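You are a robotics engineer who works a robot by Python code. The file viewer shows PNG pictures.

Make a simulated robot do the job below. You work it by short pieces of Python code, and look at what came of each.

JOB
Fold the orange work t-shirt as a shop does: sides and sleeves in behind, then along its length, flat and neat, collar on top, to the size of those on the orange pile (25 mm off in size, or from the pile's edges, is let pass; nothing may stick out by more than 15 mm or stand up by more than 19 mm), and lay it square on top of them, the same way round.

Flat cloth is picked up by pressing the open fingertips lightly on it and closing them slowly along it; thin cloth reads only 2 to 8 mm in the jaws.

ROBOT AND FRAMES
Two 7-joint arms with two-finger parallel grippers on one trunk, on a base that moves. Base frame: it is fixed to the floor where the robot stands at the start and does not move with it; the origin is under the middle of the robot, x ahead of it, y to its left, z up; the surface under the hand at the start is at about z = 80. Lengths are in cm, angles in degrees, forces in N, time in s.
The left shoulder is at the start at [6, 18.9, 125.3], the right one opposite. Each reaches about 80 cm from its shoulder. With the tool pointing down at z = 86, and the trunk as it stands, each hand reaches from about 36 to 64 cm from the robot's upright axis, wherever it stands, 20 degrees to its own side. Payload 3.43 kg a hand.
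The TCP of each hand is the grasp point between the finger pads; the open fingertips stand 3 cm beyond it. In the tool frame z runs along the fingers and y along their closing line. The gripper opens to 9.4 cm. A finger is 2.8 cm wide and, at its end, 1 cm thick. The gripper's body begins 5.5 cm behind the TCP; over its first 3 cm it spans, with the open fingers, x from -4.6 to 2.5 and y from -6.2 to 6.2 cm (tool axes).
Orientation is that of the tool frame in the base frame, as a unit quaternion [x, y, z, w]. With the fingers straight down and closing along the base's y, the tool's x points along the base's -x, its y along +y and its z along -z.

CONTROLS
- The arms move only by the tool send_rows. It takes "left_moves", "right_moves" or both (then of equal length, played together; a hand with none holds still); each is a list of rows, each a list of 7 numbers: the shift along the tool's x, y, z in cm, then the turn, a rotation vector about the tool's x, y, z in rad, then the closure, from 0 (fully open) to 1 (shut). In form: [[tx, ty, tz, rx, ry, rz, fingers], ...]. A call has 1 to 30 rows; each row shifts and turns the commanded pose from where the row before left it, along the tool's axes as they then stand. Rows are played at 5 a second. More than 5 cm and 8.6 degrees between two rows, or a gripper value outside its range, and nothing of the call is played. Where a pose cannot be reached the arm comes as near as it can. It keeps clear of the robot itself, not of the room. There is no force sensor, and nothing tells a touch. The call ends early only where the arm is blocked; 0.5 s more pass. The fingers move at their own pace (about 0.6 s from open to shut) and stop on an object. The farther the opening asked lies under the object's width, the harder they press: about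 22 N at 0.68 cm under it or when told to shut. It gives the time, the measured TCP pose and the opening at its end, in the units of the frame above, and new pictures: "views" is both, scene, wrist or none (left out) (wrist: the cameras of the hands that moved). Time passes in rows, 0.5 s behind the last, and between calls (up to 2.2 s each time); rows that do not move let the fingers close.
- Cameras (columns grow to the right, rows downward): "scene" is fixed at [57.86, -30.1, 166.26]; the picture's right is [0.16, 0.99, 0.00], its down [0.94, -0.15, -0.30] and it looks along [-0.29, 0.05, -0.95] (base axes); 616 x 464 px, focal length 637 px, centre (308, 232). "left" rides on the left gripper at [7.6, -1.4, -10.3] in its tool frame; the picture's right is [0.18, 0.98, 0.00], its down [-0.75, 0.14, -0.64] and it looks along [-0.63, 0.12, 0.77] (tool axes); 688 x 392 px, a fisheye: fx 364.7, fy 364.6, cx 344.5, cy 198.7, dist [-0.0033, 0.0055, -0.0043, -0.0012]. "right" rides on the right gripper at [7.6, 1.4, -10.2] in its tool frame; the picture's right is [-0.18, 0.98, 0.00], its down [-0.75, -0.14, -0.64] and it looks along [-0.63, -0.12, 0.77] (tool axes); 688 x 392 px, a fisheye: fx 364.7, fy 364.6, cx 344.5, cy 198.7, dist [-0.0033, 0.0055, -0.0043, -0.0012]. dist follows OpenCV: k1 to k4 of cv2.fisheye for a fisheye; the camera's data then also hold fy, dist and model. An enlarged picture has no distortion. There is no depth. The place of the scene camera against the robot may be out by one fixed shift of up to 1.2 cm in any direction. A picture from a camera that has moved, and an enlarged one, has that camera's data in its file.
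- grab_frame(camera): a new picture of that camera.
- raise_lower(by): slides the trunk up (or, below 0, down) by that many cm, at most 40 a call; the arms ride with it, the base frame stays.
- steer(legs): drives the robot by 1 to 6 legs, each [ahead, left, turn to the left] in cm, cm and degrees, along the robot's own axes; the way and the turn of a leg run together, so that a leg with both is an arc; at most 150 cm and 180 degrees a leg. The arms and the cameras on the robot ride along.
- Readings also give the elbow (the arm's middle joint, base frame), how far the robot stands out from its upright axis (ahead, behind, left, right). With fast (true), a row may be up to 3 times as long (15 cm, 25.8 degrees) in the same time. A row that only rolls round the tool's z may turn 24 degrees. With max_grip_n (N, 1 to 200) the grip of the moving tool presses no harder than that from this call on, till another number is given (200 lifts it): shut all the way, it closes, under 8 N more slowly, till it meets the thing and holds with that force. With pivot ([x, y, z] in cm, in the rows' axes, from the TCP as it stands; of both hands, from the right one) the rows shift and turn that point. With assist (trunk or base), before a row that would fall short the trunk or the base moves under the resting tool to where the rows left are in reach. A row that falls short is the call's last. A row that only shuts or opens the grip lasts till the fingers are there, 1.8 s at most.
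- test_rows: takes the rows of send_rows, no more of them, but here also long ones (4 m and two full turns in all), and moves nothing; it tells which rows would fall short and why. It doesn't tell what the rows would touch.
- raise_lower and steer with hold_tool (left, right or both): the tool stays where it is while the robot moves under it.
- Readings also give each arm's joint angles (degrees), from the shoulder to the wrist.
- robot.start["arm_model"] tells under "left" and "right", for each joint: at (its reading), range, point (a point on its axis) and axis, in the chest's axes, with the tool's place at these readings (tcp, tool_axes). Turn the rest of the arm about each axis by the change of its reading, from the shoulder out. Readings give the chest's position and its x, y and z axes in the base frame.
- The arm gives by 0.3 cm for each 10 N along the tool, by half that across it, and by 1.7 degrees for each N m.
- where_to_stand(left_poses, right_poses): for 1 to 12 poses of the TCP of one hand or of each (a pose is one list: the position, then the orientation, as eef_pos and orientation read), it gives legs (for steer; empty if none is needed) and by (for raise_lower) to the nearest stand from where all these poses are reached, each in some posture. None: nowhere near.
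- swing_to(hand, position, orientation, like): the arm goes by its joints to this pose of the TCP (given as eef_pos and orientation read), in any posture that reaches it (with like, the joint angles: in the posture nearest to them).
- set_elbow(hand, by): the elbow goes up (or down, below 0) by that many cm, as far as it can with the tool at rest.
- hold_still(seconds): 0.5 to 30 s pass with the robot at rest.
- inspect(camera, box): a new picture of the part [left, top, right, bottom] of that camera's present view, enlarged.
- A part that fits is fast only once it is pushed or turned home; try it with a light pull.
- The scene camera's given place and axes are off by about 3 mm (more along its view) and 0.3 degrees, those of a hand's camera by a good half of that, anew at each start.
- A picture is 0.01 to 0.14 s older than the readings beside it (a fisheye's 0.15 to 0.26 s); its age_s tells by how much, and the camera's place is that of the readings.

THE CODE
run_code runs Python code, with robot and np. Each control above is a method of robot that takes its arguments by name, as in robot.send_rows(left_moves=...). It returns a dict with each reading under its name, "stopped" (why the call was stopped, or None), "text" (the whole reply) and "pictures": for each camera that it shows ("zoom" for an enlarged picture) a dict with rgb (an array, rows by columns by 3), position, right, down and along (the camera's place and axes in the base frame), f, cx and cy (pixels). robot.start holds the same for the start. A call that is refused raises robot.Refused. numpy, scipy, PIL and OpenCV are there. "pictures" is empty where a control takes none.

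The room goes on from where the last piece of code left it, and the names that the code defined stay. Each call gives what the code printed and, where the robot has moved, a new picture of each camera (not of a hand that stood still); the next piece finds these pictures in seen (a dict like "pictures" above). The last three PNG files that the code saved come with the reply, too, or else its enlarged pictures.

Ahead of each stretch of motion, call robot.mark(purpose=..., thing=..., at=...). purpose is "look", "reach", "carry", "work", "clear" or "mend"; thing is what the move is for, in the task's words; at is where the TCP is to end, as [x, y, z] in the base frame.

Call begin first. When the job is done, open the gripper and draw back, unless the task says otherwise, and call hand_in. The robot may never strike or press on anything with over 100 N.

Request:
begin()

```text
The code runs in /workdir/runs/start0.
clock: 0.0
left_eef_pos: [28.26, -3.43, 104.57]
left_orientation: [0.0, 1.0, 0.003, -0.002]
left_opening: 9.39
left_joint angles: [-45.1, 23.2, 18.1, 119.6, -0.3, 19.5, 45.4]
left_elbow: [19.61, 5.2, 149.49]
right_eef_pos: [24.57, -33.24, 106.22]
right_orientation: [-0.005, 1.0, 0.001, -0.001]
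right_opening: 9.39
right_joint angles: [37.5, 11.5, 20.1, 136.6, -0.1, 11.9, -37.9]
right_elbow: [17.42, -27.7, 152.6]
trunk travel left (down, up): [-82.5, 16.5]
robot x, y, heading: [0.02, 0.02, 0.2]
stands out: [34.0, 23.0, 28.0, 40.0]
chest position: [0.11, -0.16, 125.25]
chest axes: [[1.0, 0.0, -0.0008], [0.0, 1.0, 0.0012], [0.0008, -0.0012, 1.0]]
at 0 s; pictures: scene, right, left
```

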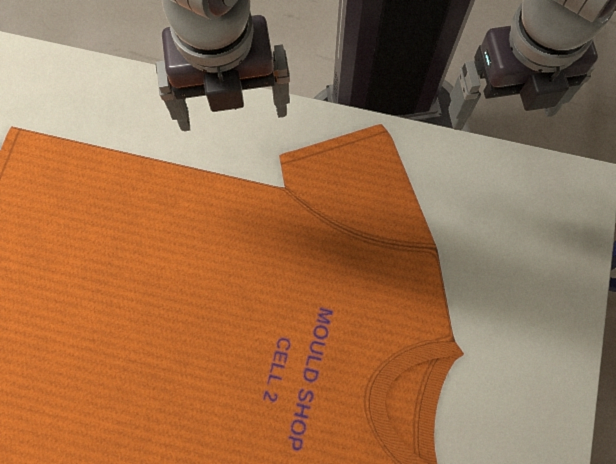

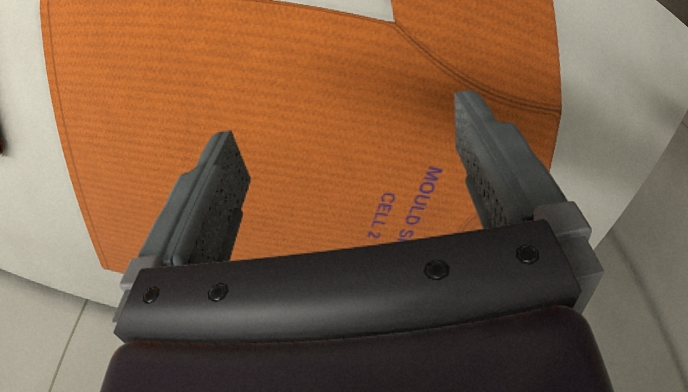

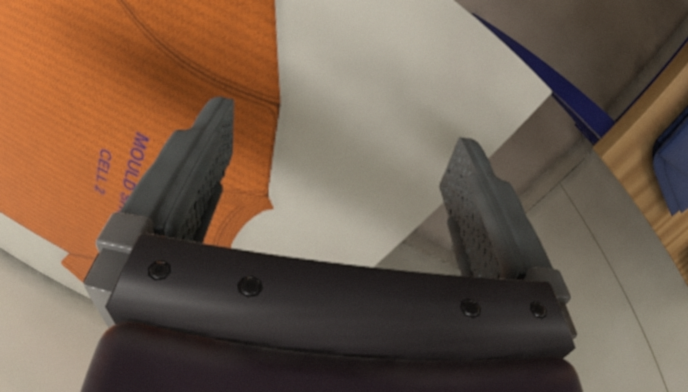

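```python
import pickle, json
from PIL import Image
s=robot.start
print(s.keys())
for k,v in s.items():
    if k not in('pictures','text'): print(k,v)
for k,p in s['pictures'].items():
    print(k,{a:b for a,b in p.items() if a!='rgb'},p['rgb'].shape)
    Image.fromarray(p['rgb']).resize((p['rgb'].shape[1]*2,p['rgb'].shape[0]*2),Image.LANCZOS).save(f'start_{k}.png')
```

```text
dict_keys(['stopped', 'text', 'clock', 'left_eef_pos', 'left_orientation', 'left_opening', 'left_joint angles', 'left_elbow', 'right_eef_pos', 'right_orientation', 'right_opening', 'right_joint angles', 'right_elbow', 'trunk travel left (down, up)', 'robot x, y, heading', 'stands out', 'chest position', 'chest axes', 'pictures', 'arm_model'])
stopped None
clock 0.0
left_eef_pos [28.26, -3.43, 104.57]
left_orientation [0.0, 1.0, 0.003, -0.002]
left_opening 9.39
left_joint angles [-45.1, 23.2, 18.1, 119.6, -0.3, 19.5, 45.4]
left_elbow [19.61, 5.2, 149.49]
right_eef_pos [24.57, -33.24, 106.22]
right_orientation [-0.005, 1.0, 0.001, -0.001]
right_opening 9.39
right_joint angles [37.5, 11.5, 20.1, 136.6, -0.1, 11.9, -37.9]
right_elbow [17.42, -27.7, 152.6]
trunk travel left (down, up) [-82.5, 16.5]
robot x, y, heading [0.02, 0.02, 0.2]
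stands out [34.0, 23.0, 28.0, 40.0]
chest position [0.11, -0.16, 125.25]
chest axes [[1.0, 0.0, -0.0008], [0.0, 1.0, 0.0012], [0.0008, -0.0012, 1.0]]
arm_model {'left': {'at': [-45.09, 23.21, 18.05, 119.56, -0.33, 19.51, 45.4], 'range': [[-129.0, 129.0], [-18.0, 155.0], [-26.0, 95.0], [2.0, 147.0], [-164.0, 164.0], [-115.0, 55.0], [-172.0, 172.0]], 'point': [[5.91, 19.02, -9.98], [5.9, 19.03, 0.02], [10.31, 14.62, 14.62], [19.53, 5.37, 24.29], [23.86, 1.03, 17.26], [28.14, -3.27, -0.1], [28.12, -3.24, -7.1]], 'axis': [[-0.0008, 0.0012, 1.0], [0.7082, 0.706, -0.0003], [0.7082, 0.706, -0.0003], [0.7082, 0.706, -0.0003], [-0.2327, 0.2338, 0.944], [0.712, 0.7022, 0.0016], [0.002, -0.0043, 1.0]], 'slides': [False, False, False, False, False, False, False], 'tcp': [28.09, -3.19, -20.6], 'tool_axes': [[-1.0, 0.0, 0.002], [0.0, 1.0, 0.0043], [-0.002, 0.0043, -1.0]]}, 'right': {'at': [37.52, 11.49, 20.11, 136.61, -0.1, 11.87, -37.94], 'range': [[-129.0, 129.0], [-18.0, 155.0], [-26.0, 95.0], [2.0, 147.0], [-164.0, 164.0], [-115.0, 55.0], [-172.0, 172.0]], 'point': [[5.91, -18.75, -9.93], [5.9, -18.73, 0.07], [8.4, -20.64, 15.63], [17.33, -27.49, 27.35], [21.43, -30.65, 19.59], [24.43, -32.96, 1.59], [24.42, -32.96, -5.41]], 'axis': [[0.0008, -0.0012, -1.0], [0.609, 0.7931, -0.0005], [0.609, 0.7931, -0.0005], [0.609, 0.7931, -0.0005], [0.1629, -0.1257, -0.9786], [0.6077, 0.7941, -0.0008], [-0.0004, -0.0007, -1.0]], 'slides': [False, False, False, False, False, False, False], 'tcp': [24.42, -32.97, -18.91], 'tool_axes': [[-1.0, -0.009, 0.0005], [-0.009, 1.0, -0.0007], [-0.0004, -0.0007, -1.0]]}}
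scene {'position': array([ 57.86, -30.1 , 166.26]), 'right': array([0.1594, 0.9872, 0.    ]), 'down': array([ 0.9422, -0.1522, -0.2985]), 'along': array([-0.2946,  0.0476, -0.9544]), 'f': 637.4, 'cx': 308.0, 'cy': 232.0, 'age_s': 0.026} (464, 616, 3)
right {'position': array([ 16.94, -31.89, 116.38]), 'right': array([0.1771, 0.9842, 0.0024]), 'down': array([ 0.7556, -0.1375,  0.6404]), 'along': array([ 0.6306, -0.1116, -0.7681]), 'f': 364.7, 'cx': 344.5, 'cy': 198.7, 'fy': 364.6, 'dist': array([-0.0033,  0.0055, -0.0043, -0.0012]), 'model': 'fisheye', 'age_s': 0.228} (392, 688, 3)
left {'position': array([ 20.68,  -4.92, 114.78]), 'right': array([-0.1822,  0.9832,  0.008 ]), 'down': array([0.7558, 0.1349, 0.6408]), 'along': array([ 0.629 ,  0.1228, -0.7676]), 'f': 364.7, 'cx': 344.5, 'cy': 198.7, 'fy': 364.6, 'dist': array([-0.0033,  0.0055, -0.0043, -0.0012]), 'model': 'fisheye', 'age_s': 0.245} (392, 688, 3)
at 0 s; pictures: start_scene.png, start_right.png, start_left.png
```

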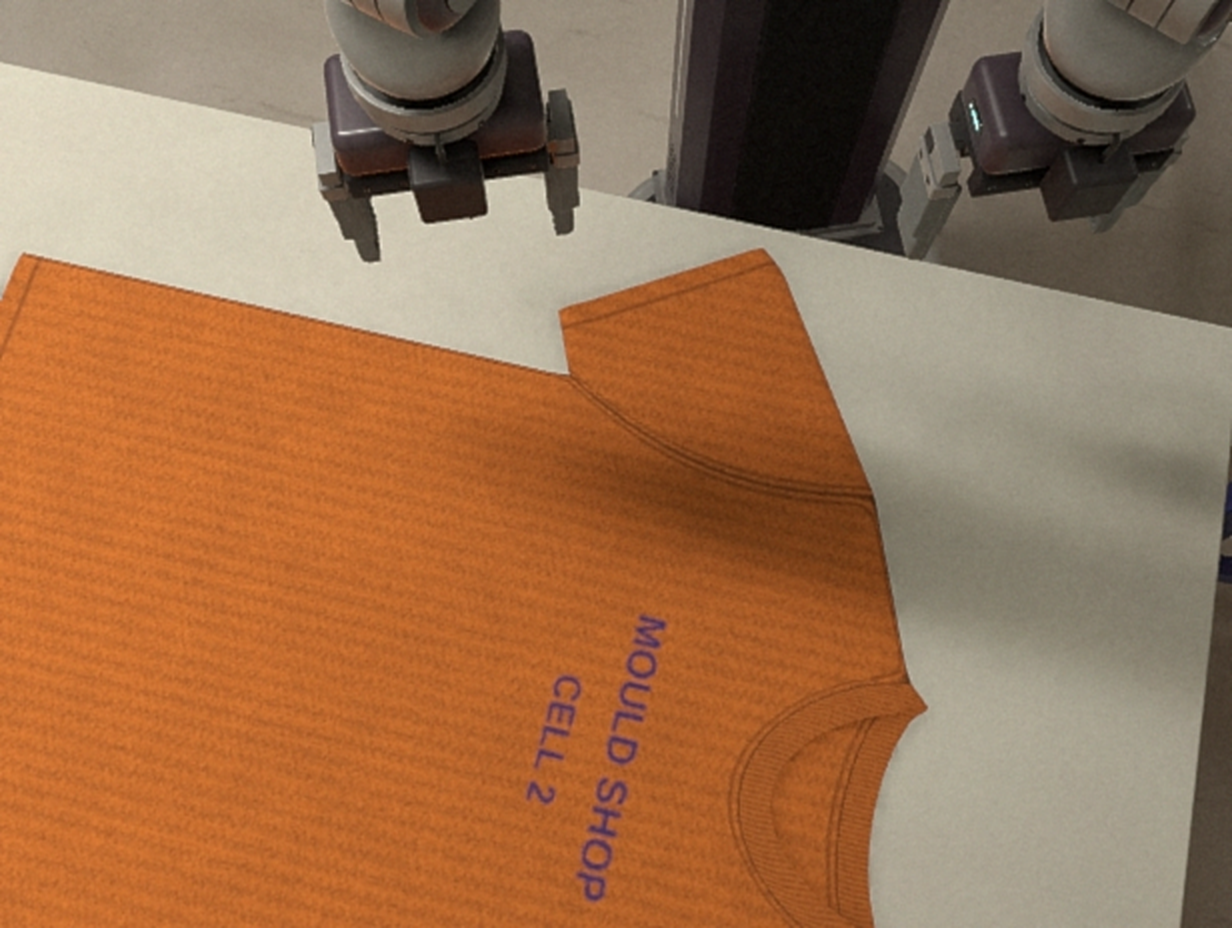

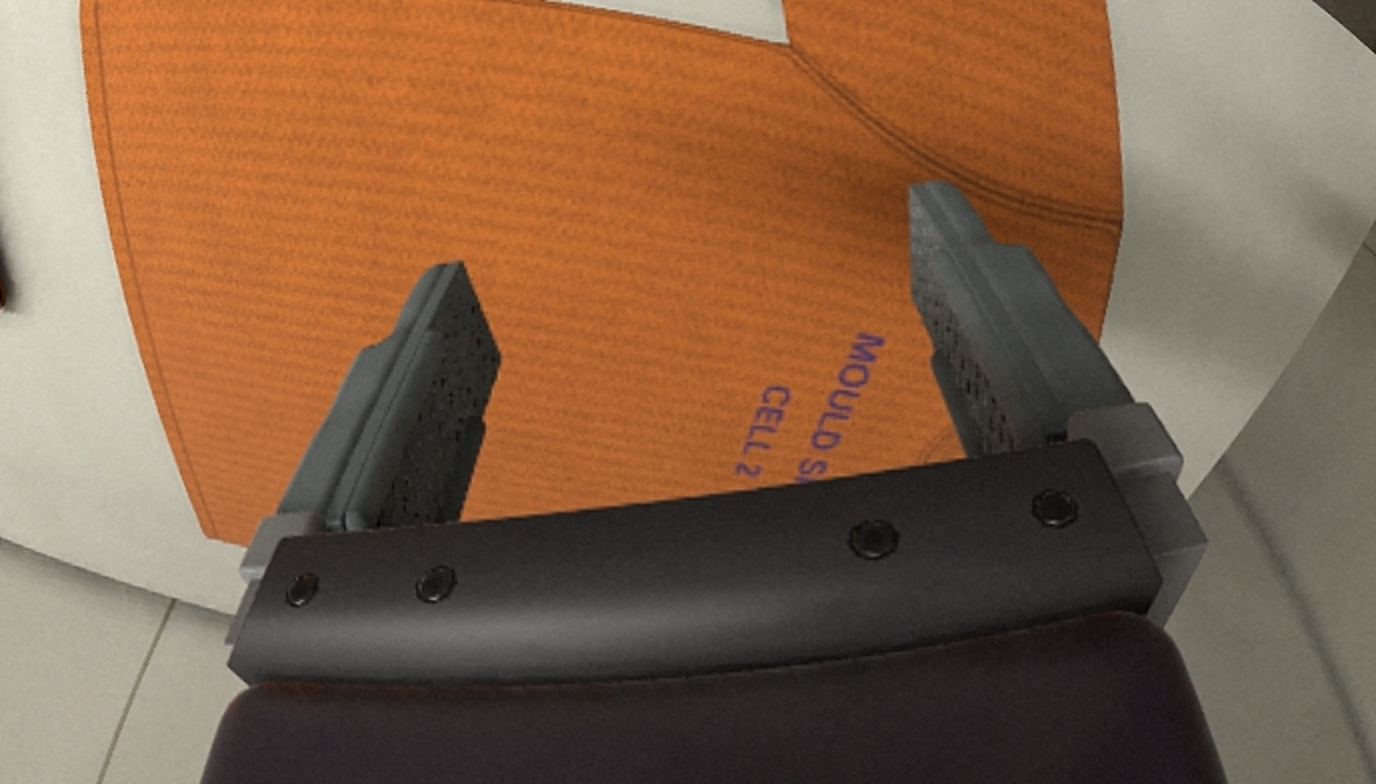

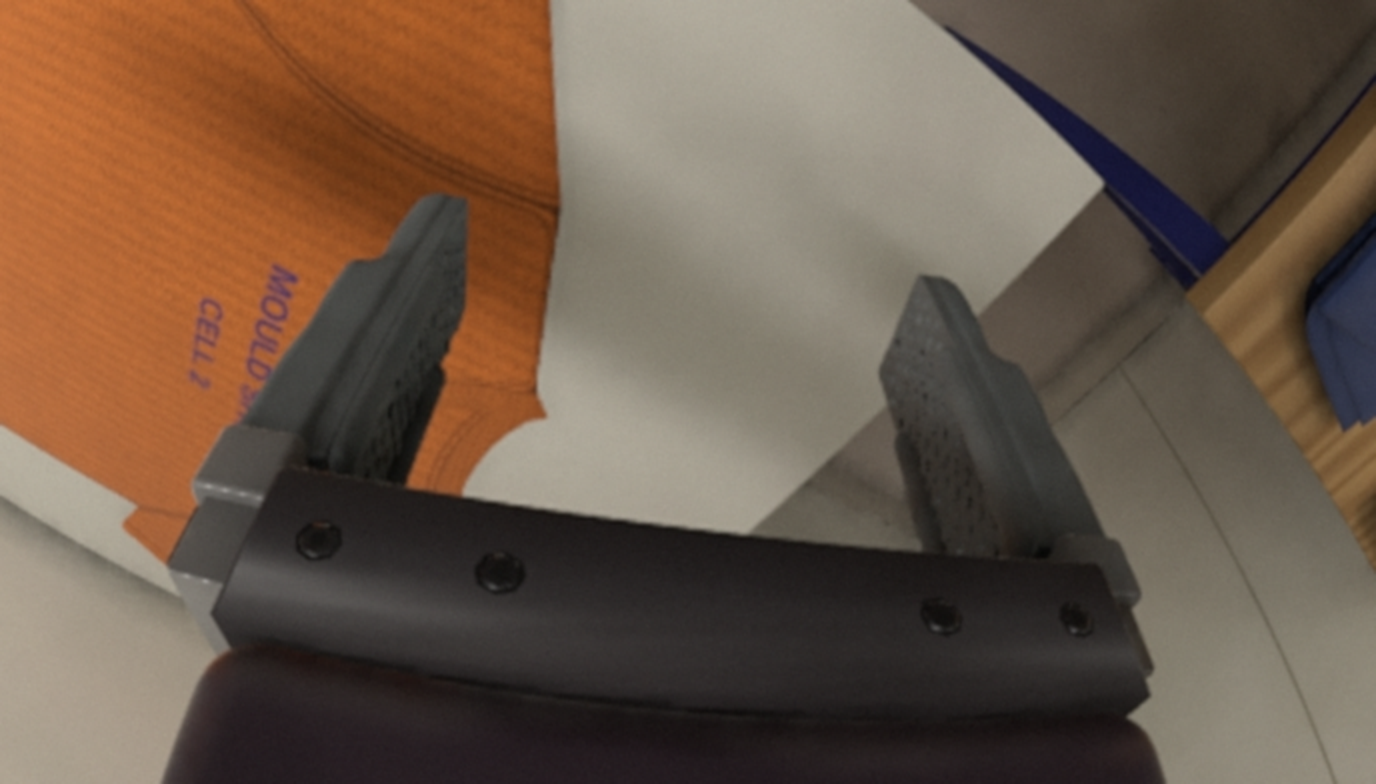

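```python
import cv2
from scipy.spatial.transform import Rotation as Rot
from PIL import ImageDraw
def proj(p,P):
    P=np.asarray(P,float); d=P-np.array(p['position'])
    x=d@np.array(p['right']); y=d@np.array(p['down']); z=d@np.array(p['along'])
    if p.get('model')=='fisheye':
        r=np.hypot(x,y); th=np.arctan2(r,z); k=p['dist']
        td=th*(1+k[0]*th**2+k[1]*th**4+k[2]*th**6+k[3]*th**8)
        sc=td/np.maximum(r,1e-9)
        u=p['f']*x*sc+p['cx']; v=p.get('fy',p['f'])*y*sc+p['cy']
        bad=th>1.35
    else:
        u=p['f']*x/z+p['cx']; v=p['f']*y/z+p['cy']; bad=z<=0
    u=np.where(bad,-1e4,u); v=np.where(bad,-1e4,v)
    return np.stack([u,v],-1)
def ray(p,u,v):
    a=(u-p['cx'])/p['f']; b=(v-p['cy'])/p.get('fy',p['f'])
    if p.get('model')=='fisheye':
        td=np.hypot(a,b); k=p['dist']; th=td
        for _ in range(20): th=td/(1+k[0]*th**2+k[1]*th**4+k[2]*th**6+k[3]*th**8)
        s_=np.sin(th)/max(td,1e-9); d=np.array([a*s_,b*s_,np.cos(th)])
    else: d=np.array([a,b,1.]); d/=np.linalg.norm(d)
    return d[0]*np.array(p['right'])+d[1]*np.array(p['down'])+d[2]*np.array(p['along'])
def hit(p,u,v,z=80.):
    d=ray(p,u,v); o=np.array(p['position']); return o+d*(z-o[2])/d[2]
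def tri(obs):
    A=np.zeros((3,3));b=np.zeros(3)
    for p,u,v in obs:
        d=ray(p,u,v);M=np.eye(3)-np.outer(d,d);A+=M;b+=M@np.array(p['position'])
    X=np.linalg.solve(A,b)
    return X,[np.round(proj(p,X)-[u,v],1) for p,u,v in obs]
def ortho(p,xr,yr,z=80.,s=8,grid=10,name=None):
    # picture: up = +x, left = +y
    xs=xr[1]-(np.arange(int((xr[1]-xr[0])*s))+.5)/s; ys=yr[1]-(np.arange(int((yr[1]-yr[0])*s))+.5)/s
    X,Y=np.meshgrid(xs,ys,indexing='ij')
    uv=proj(p,np.stack([X,Y,np.full_like(X,z)],-1)).astype(np.float32)
    im=cv2.remap(p['rgb'],uv[...,0]-.0,uv[...,1]-.0,cv2.INTER_CUBIC)
    if grid:
        I=Image.fromarray(im);D=ImageDraw.Draw(I,'RGBA')
        for x in np.arange(np.ceil(xr[0]/grid)*grid,xr[1]+1e-6,grid):
            r=(xr[1]-x)*s;D.line([(0,r),(I.size[0],r)],fill=(0,255,255,70));D.text((2,r+1),f'{x:g}',fill=(0,255,255,255))
        for y in np.arange(np.ceil(yr[0]/grid)*grid,yr[1]+1e-6,grid):
            c=(yr[1]-y)*s;D.line([(c,0),(c,I.size[1])],fill=(0,255,255,70));D.text((c+2,2),f'{y:g}',fill=(0,255,255,255))
        im=np.array(I)
    if name: Image.fromarray(im).save(name)
    return im
P0=s['pictures']
for k in P0: ortho(P0[k],(0,120),(-110,70),s=7,name=f'o_{k}.png')
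print(tri([(P0['scene'],284.5,187.5),(P0['right'],394.5,22)]))
print(tri([(P0['scene'],437,248),(P0['right'],561.5,109),(P0['left'],279.5,105)]))
print(tri([(P0['scene'],463,354),(P0['left'],273,208.5)]))
```

```text
(array([ 24.86166696, -28.32138579,  82.08804937]), [array([-1.3,  0.4]), array([ 2. , -0.4])])
(array([37.02071527, -8.59128921, 80.91712226]), [array([-0.2,  2.5]), array([3.2, 0.1]), array([-2.4, -3. ])])
(array([51.52523397, -8.1487295 , 80.89924979]), [array([1.1, 0.2]), array([-1. , -0.5])])
at 0 s; pictures: o_scene.png, o_right.png, o_left.png
```

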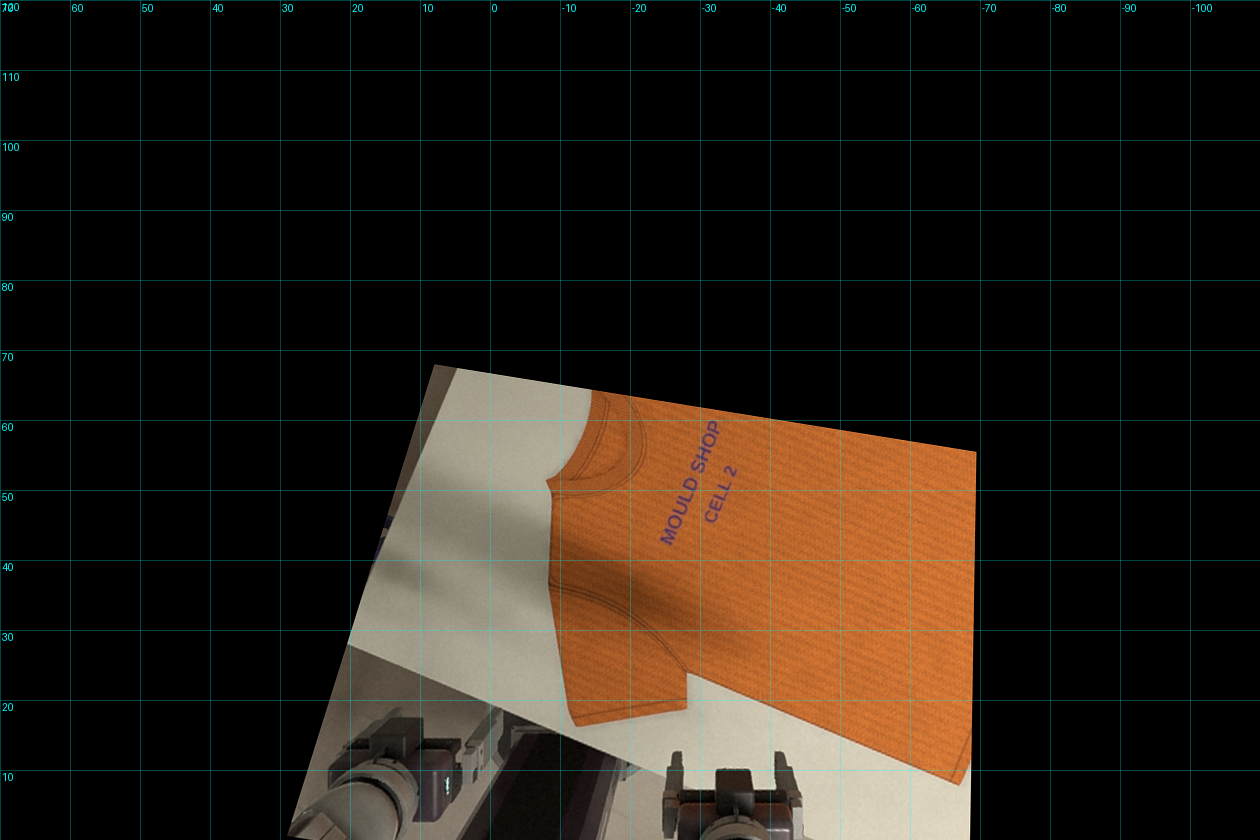

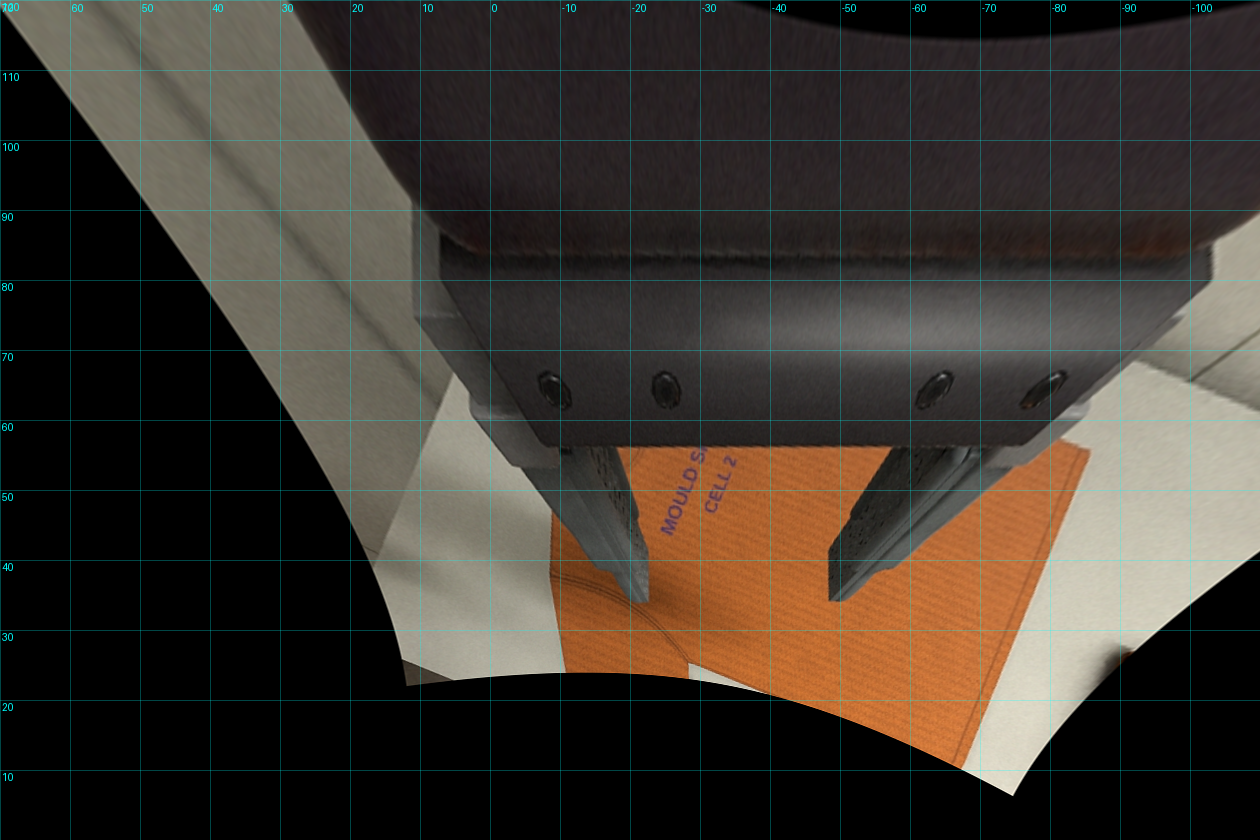

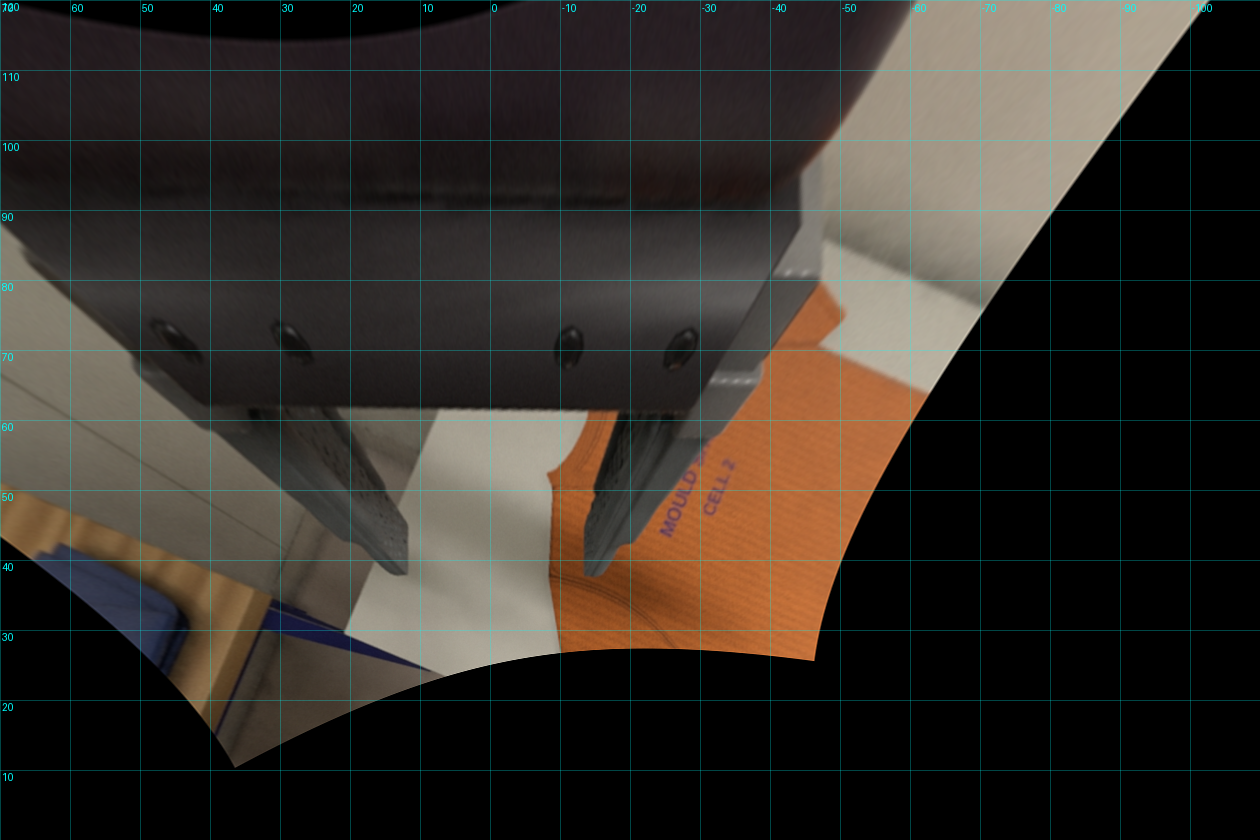

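```python
r1=robot.inspect(camera='right',box=[0,60,120,200])
r2=robot.inspect(camera='scene',box=[340,310,490,464])
r3=robot.inspect(camera='scene',box=[260,110,420,230])
print(r1['text'])
for i,r in enumerate((r1,r2,r3)):
    Image.fromarray(r['pictures']['zoom']['rgb']).save(f'z{i}.png')
    print({a:b for a,b in r['pictures']['zoom'].items() if a!='rgb'})
sc=P0['scene']
for nm,(u,v) in dict(edgeL=(0,31.5),edgeR=(615,162),endfar=(590,463),hemnear=(12,127),pit=(284.5,187.5),sl1=(279.5,155),sl2=(383,124),sh=(437,248),neck=(463.5,353.5)).items():
    print(nm,hit(sc,u,v,80.3).round(1))
```

```text
2.33 times; it has an f, cx and cy of its own
{'position': array([ 16.94, -31.89, 116.38]), 'right': array([0.1771, 0.9842, 0.0024]), 'down': array([ 0.7556, -0.1375,  0.6404]), 'along': array([ 0.6306, -0.1116, -0.7681]), 'f': 849.4, 'cx': 1288.9, 'cy': 601.1, 'age_s': 0.228}
{'position': array([ 57.86, -30.1 , 166.26]), 'right': array([0.1594, 0.9872, 0.    ]), 'down': array([ 0.9422, -0.1522, -0.2985]), 'along': array([-0.2946,  0.0476, -0.9544]), 'f': 1920.5, 'cx': -14.4, 'cy': -235.0, 'age_s': 0.026}
{'position': array([ 57.86, -30.1 , 166.26]), 'right': array([0.1594, 0.9872, 0.    ]), 'down': array([ 0.9422, -0.1522, -0.2985]), 'along': array([-0.2946,  0.0476, -0.9544]), 'f': 2454.0, 'cx': 184.8, 'cy': 470.7, 'age_s': 0.026}
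edgeL [ -8.9 -68.2  80.3]
edgeR [27.9 20.2 80.3]
endfar [67.4  4.6 80.3]
hemnear [  8.1 -66.7  80.3]
pit [ 24.1 -28.1  80.3]
sl1 [ 19.  -28.1  80.3]
sl2 [ 16.4 -12.1  80.3]
sh [36.5 -8.3 80.3]
neck [51.4 -8.  80.3]
at 0 s; pictures: z0.png, z1.png, z2.png
```

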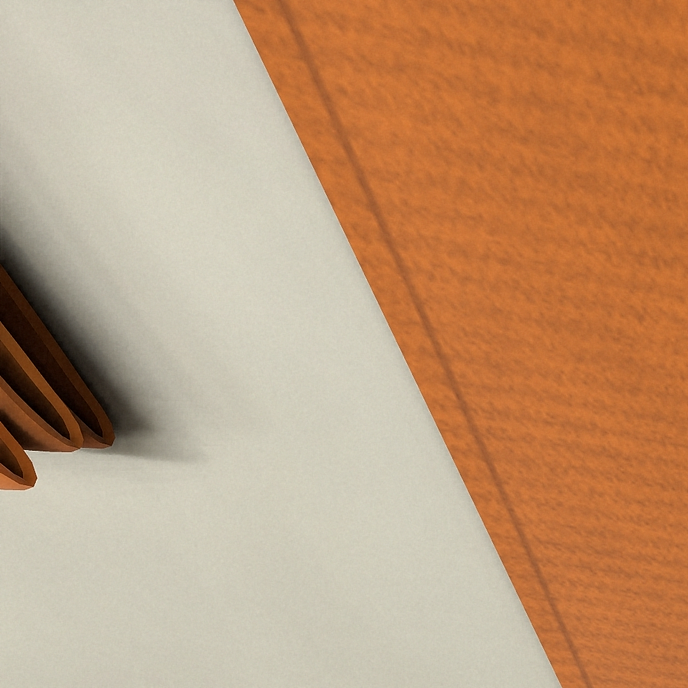

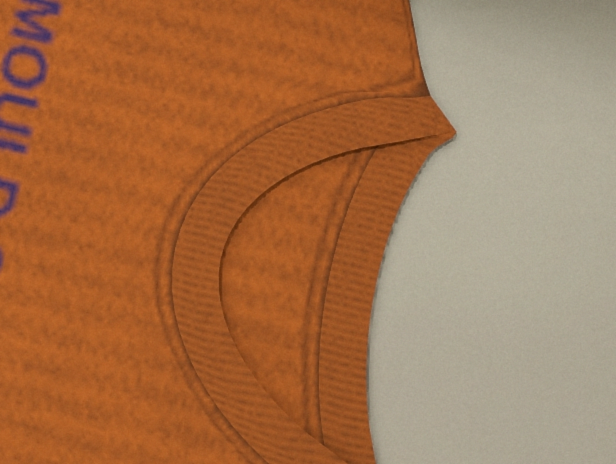

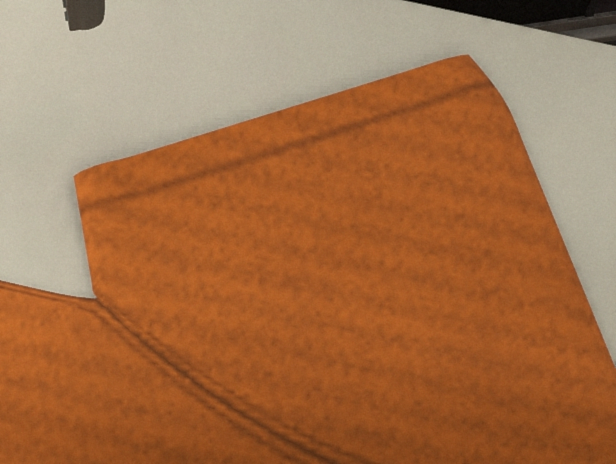

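```python
TH=np.radians(-22.6)
RT=np.array([[np.cos(TH),-np.sin(TH),0],[np.sin(TH),np.cos(TH),0],[0,0,1]])  # table frame -> base frame
def T2B(p): return RT@np.asarray(p,float)
def B2T(p): return RT.T@np.asarray(p,float)
def camT(p):
    q=dict(p)
    for k in('position','right','down','along'): q[k]=B2T(p[k])
    return q
robot.mark(purpose='reach',thing='orange work t-shirt',at=T2B([26,-57,106]).round(1).tolist())
r=robot.steer(legs=[[-5.5,-23.4,-22.8]])
print(r['text'])
print(B2T([*r['robot x, y, heading'][:2],0]))
print({a:b for a,b in r['pictures']['scene'].items() if a!='rgb'})
```

```text
clock: 2.3
left_eef_pos: [14.47, -36.1, 104.6]
left_orientation: [0.202, 0.979, 0.005, -0.001]
left_opening: 9.39
left_joint angles: [-45.2, 23.2, 18.0, 119.5, -0.4, 19.7, 45.5]
left_elbow: [10.11, -24.6, 149.5]
right_eef_pos: [-0.66, -62.0, 106.17]
right_orientation: [0.198, 0.98, 0.003, -0.001]
right_opening: 9.39
right_joint angles: [37.6, 11.6, 20.1, 136.5, 0.1, 12.0, -38.3]
right_elbow: [-4.91, -53.97, 152.49]
trunk travel left (down, up): [-82.5, 16.5]
robot x, y, heading: [-10.23, -21.75, -23.1]
stands out: [34.0, 25.0, 28.0, 40.0]
chest position: [-10.1, -21.95, 125.27]
chest axes: [[0.9185, -0.3954, -0.0004], [0.3954, 0.9185, 0.0025], [-0.0006, -0.0025, 1.0]]
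[ -1.08601725 -24.01116337   0.        ]
{'position': array([ 57.86, -30.1 , 166.26]), 'right': array([0.1594, 0.9872, 0.    ]), 'down': array([ 0.9422, -0.1522, -0.2985]), 'along': array([-0.2946,  0.0476, -0.9544]), 'f': 637.4, 'cx': 308.0, 'cy': 232.0, 'age_s': 0.027}
at 2 s; pictures: scene, right, left
```

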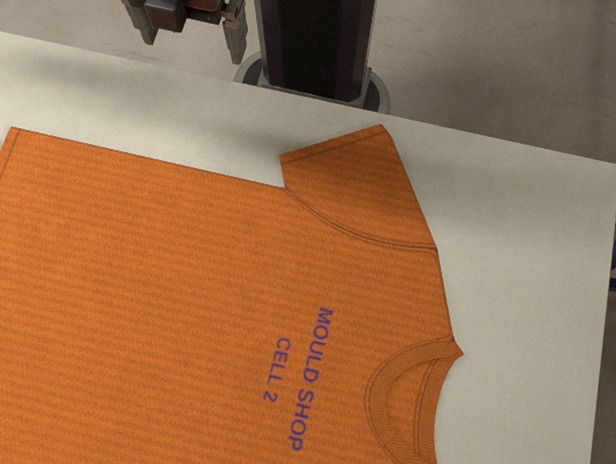

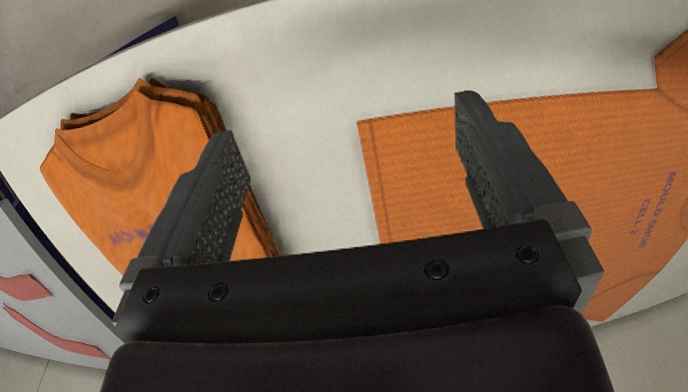

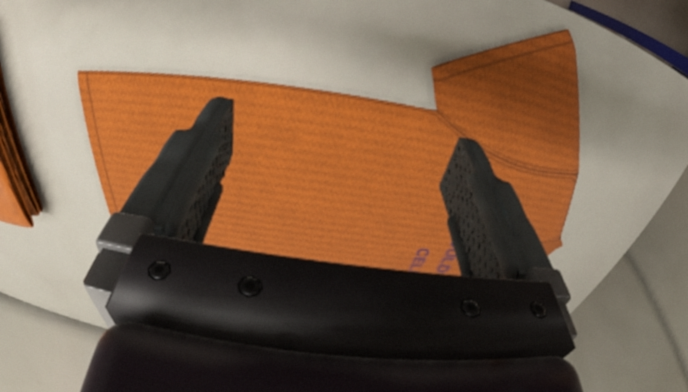

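```python
P1={k:camT(v) for k,v in seen.items()}
P0T={k:camT(v) for k,v in P0.items()}
ortho(P1['right'],(10,100),(-130,0),z=80,s=9,name='o_right.png')
z1=robot.inspect(camera='right',box=[20,50,300,300])['pictures']['zoom']; z1=camT(z1)
Image.fromarray(z1['rgb']).resize((1376,int(1376*z1['rgb'].shape[0]/z1['rgb'].shape[1])),Image.LANCZOS).save('z1.png')
ortho(P1['left'],(10,100),(-100,35),z=80,s=9,name='o_left.png')
print(z1['rgb'].shape)
```

```text
(688, 688, 3)
at 2 s; pictures: o_right.png, z1.png, o_left.png
```

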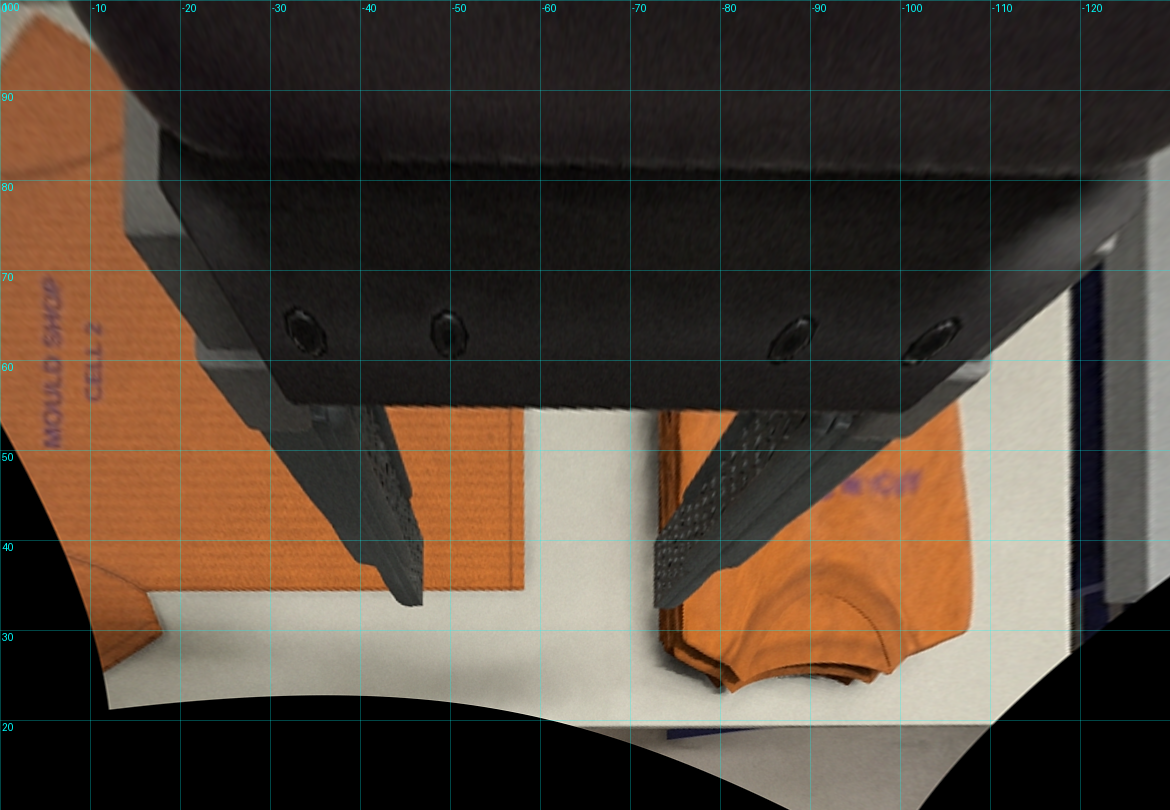

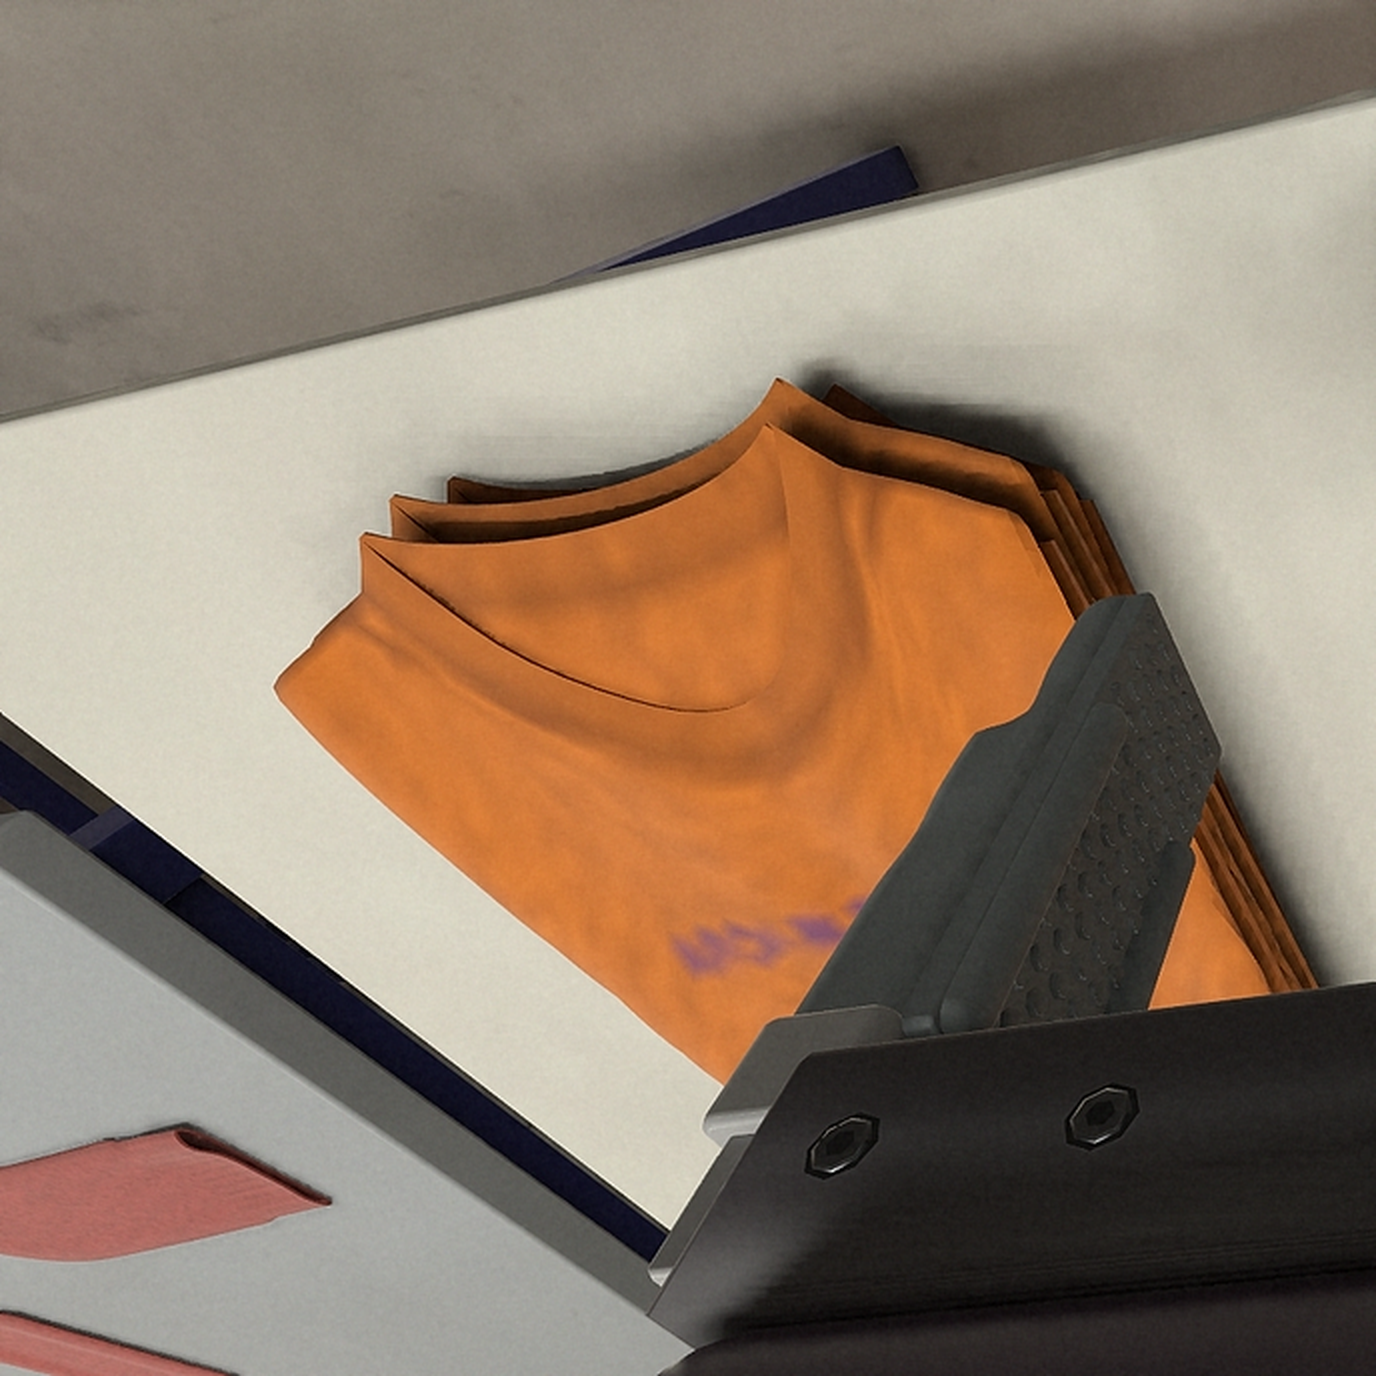

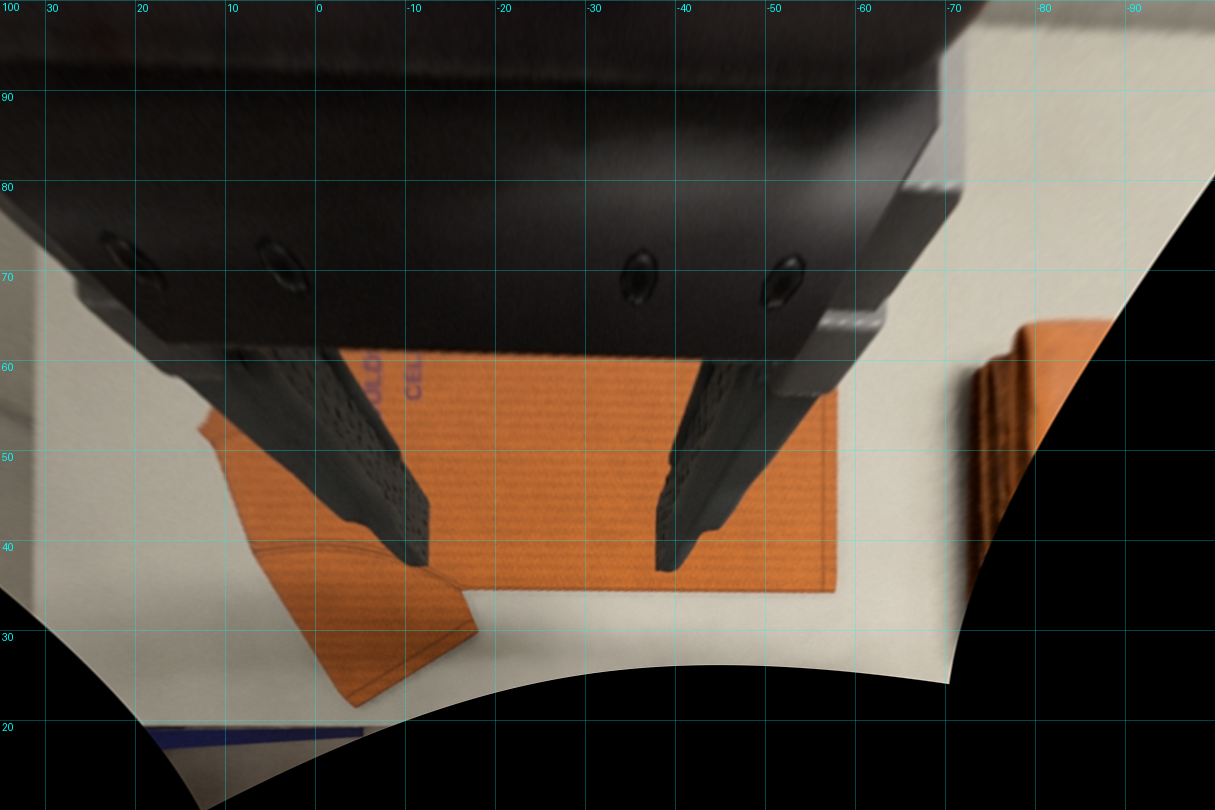

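```python
def zoom(cam,box,name=None,up=2):
    z=camT(robot.inspect(camera=cam,box=box)['pictures']['zoom'])
    if name: Image.fromarray(z['rgb']).resize((z['rgb'].shape[1]*up,z['rgb'].shape[0]*up),Image.LANCZOS).save(name)
    return z
def redness(im): 
    im=im.astype(float); return (im[...,0]-im[...,2])/(im.sum(-1)+20)
def edge_line(p,z,along,rng,across,s=20):
    # fit orange/table edge; along='l' -> n as function of l ; along='n' -> l as function of n
    out=[]
    for a in np.arange(rng[0],rng[1],0.5):
        t=np.arange(across[0],across[1],1/s)
        Pw=np.stack([t,np.full_like(t,a),np.full_like(t,z)],-1) if along=='l' else np.stack([np.full_like(t,a),t,np.full_like(t,z)],-1)
        uv=proj(p,Pw).astype(np.float32)
        v=cv2.remap(p['rgb'],uv[None,:,0]-.5,uv[None,:,1]-.5,cv2.INTER_LINEAR)[0].astype(float)
        b=v[:,2]/(v[:,0]+1)
        lo,hi=b[:10].mean(),b[-10:].mean()
        if abs(lo-hi)<.3: continue
        m=(lo+hi)/2; i=np.where((b[:-1]-m)*(b[1:]-m)<=0)[0]
        if len(i): out.append((a,t[i].mean()))
    return np.array(out)
for z in (79.5,80,80.5,81):
    print('z',z)
    for nm,p in (('R1',P1['right']),('L1',P1['left']),('R0',P0T['right']),('S',P0T['scene'])):
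        e1=edge_line(p,z,'l',(-36,-20),(31,37)); e2=edge_line(p,z,'n',(36,50),(-61,-55))
        print('  ',nm,'side',(e1[:,1].mean().round(2),np.polyfit(*e1.T,1)[0].round(4)) if len(e1)>3 else None,'hem',(e2[:,1].mean().round(2),np.polyfit(*e2.T,1)[0].round(4)) if len(e2)>3 else None)
for z in (83,84,84.5,85,86):
    print(z,[hit(z1,u/2,v/2,z)[:2].round(1) for u,v in ((275,688),(363,534),(769,424),(1018,513),(722,1085),(1275,990))])
zl=zoom('left',[0,100,140,240],'zl.png')
ortho(P0T['scene'],(15,80),(-62,35),z=80.2,s=13,grid=5,name='o_scene.png');
```

```text
z 79.5
   R1 side (np.float64(34.65), np.float64(-0.002)) hem (np.float64(-58.24), np.float64(0.006))
   L1 side (np.float64(34.62), np.float64(0.009)) hem (np.float64(-58.37), np.float64(-0.0049))
   R0 side None hem (np.float64(-58.74), np.float64(0.0066))
   S side (np.float64(32.87), np.float64(0.0035)) hem None
z 80
   R1 side (np.float64(34.39), np.float64(-0.0007)) hem (np.float64(-58.21), np.float64(0.0037))
   L1 side (np.float64(34.41), np.float64(0.0095)) hem (np.float64(-57.96), np.float64(-0.0024))
   R0 side None hem (np.float64(-58.25), np.float64(0.0078))
   S side (np.float64(33.05), np.float64(0.003)) hem None
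z 80.5
   R1 side (np.float64(34.13), np.float64(-0.0021)) hem (np.float64(-58.18), np.float64(0.0062))
   L1 side (np.float64(34.2), np.float64(0.0096)) hem (np.float64(-57.55), np.float64(-0.0024))
   R0 side None hem (np.float64(-57.76), np.float64(0.0073))
   S side (np.float64(33.24), np.float64(0.0032)) hem None
z 81
   R1 side (np.float64(33.88), np.float64(-0.0021)) hem (np.float64(-58.14), np.float64(0.0045))
   L1 side (np.float64(33.98), np.float64(0.01)) hem (np.float64(-57.14), np.float64(-0.0039))
   R0 side None hem (np.float64(-57.28), np.float64(0.0079))
   S side (np.float64(33.42), np.float64(0.0034)) hem None
83 [array([  28.8, -103.2]), array([ 24.3, -95.2]), array([ 23.6, -80.3]), array([ 27.7, -74.3]), array([  52.5, -102.3]), array([ 51.1, -73.6])]
84 [array([  28.4, -101.8]), array([ 24.1, -94.1]), array([ 23.4, -79.6]), array([ 27.3, -73.8]), array([  51.4, -100.9]), array([ 50. , -73.1])]
84.5 [array([  28.2, -101.1]), array([ 23.9, -93.5]), array([ 23.3, -79.2]), array([ 27.2, -73.5]), array([  50.8, -100.2]), array([ 49.5, -72.9])]
85 [array([  28. , -100.4]), array([ 23.8, -92.9]), array([ 23.1, -78.9]), array([ 27. , -73.2]), array([ 50.2, -99.5]), array([ 48.9, -72.6])]
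86 [array([ 27.6, -99. ]), array([ 23.6, -91.7]), array([ 22.9, -78.1]), array([ 26.6, -72.7]), array([ 49.1, -98.1]), array([ 47.9, -72.1])]
at 2 s; pictures: zl.png, o_scene.png
```

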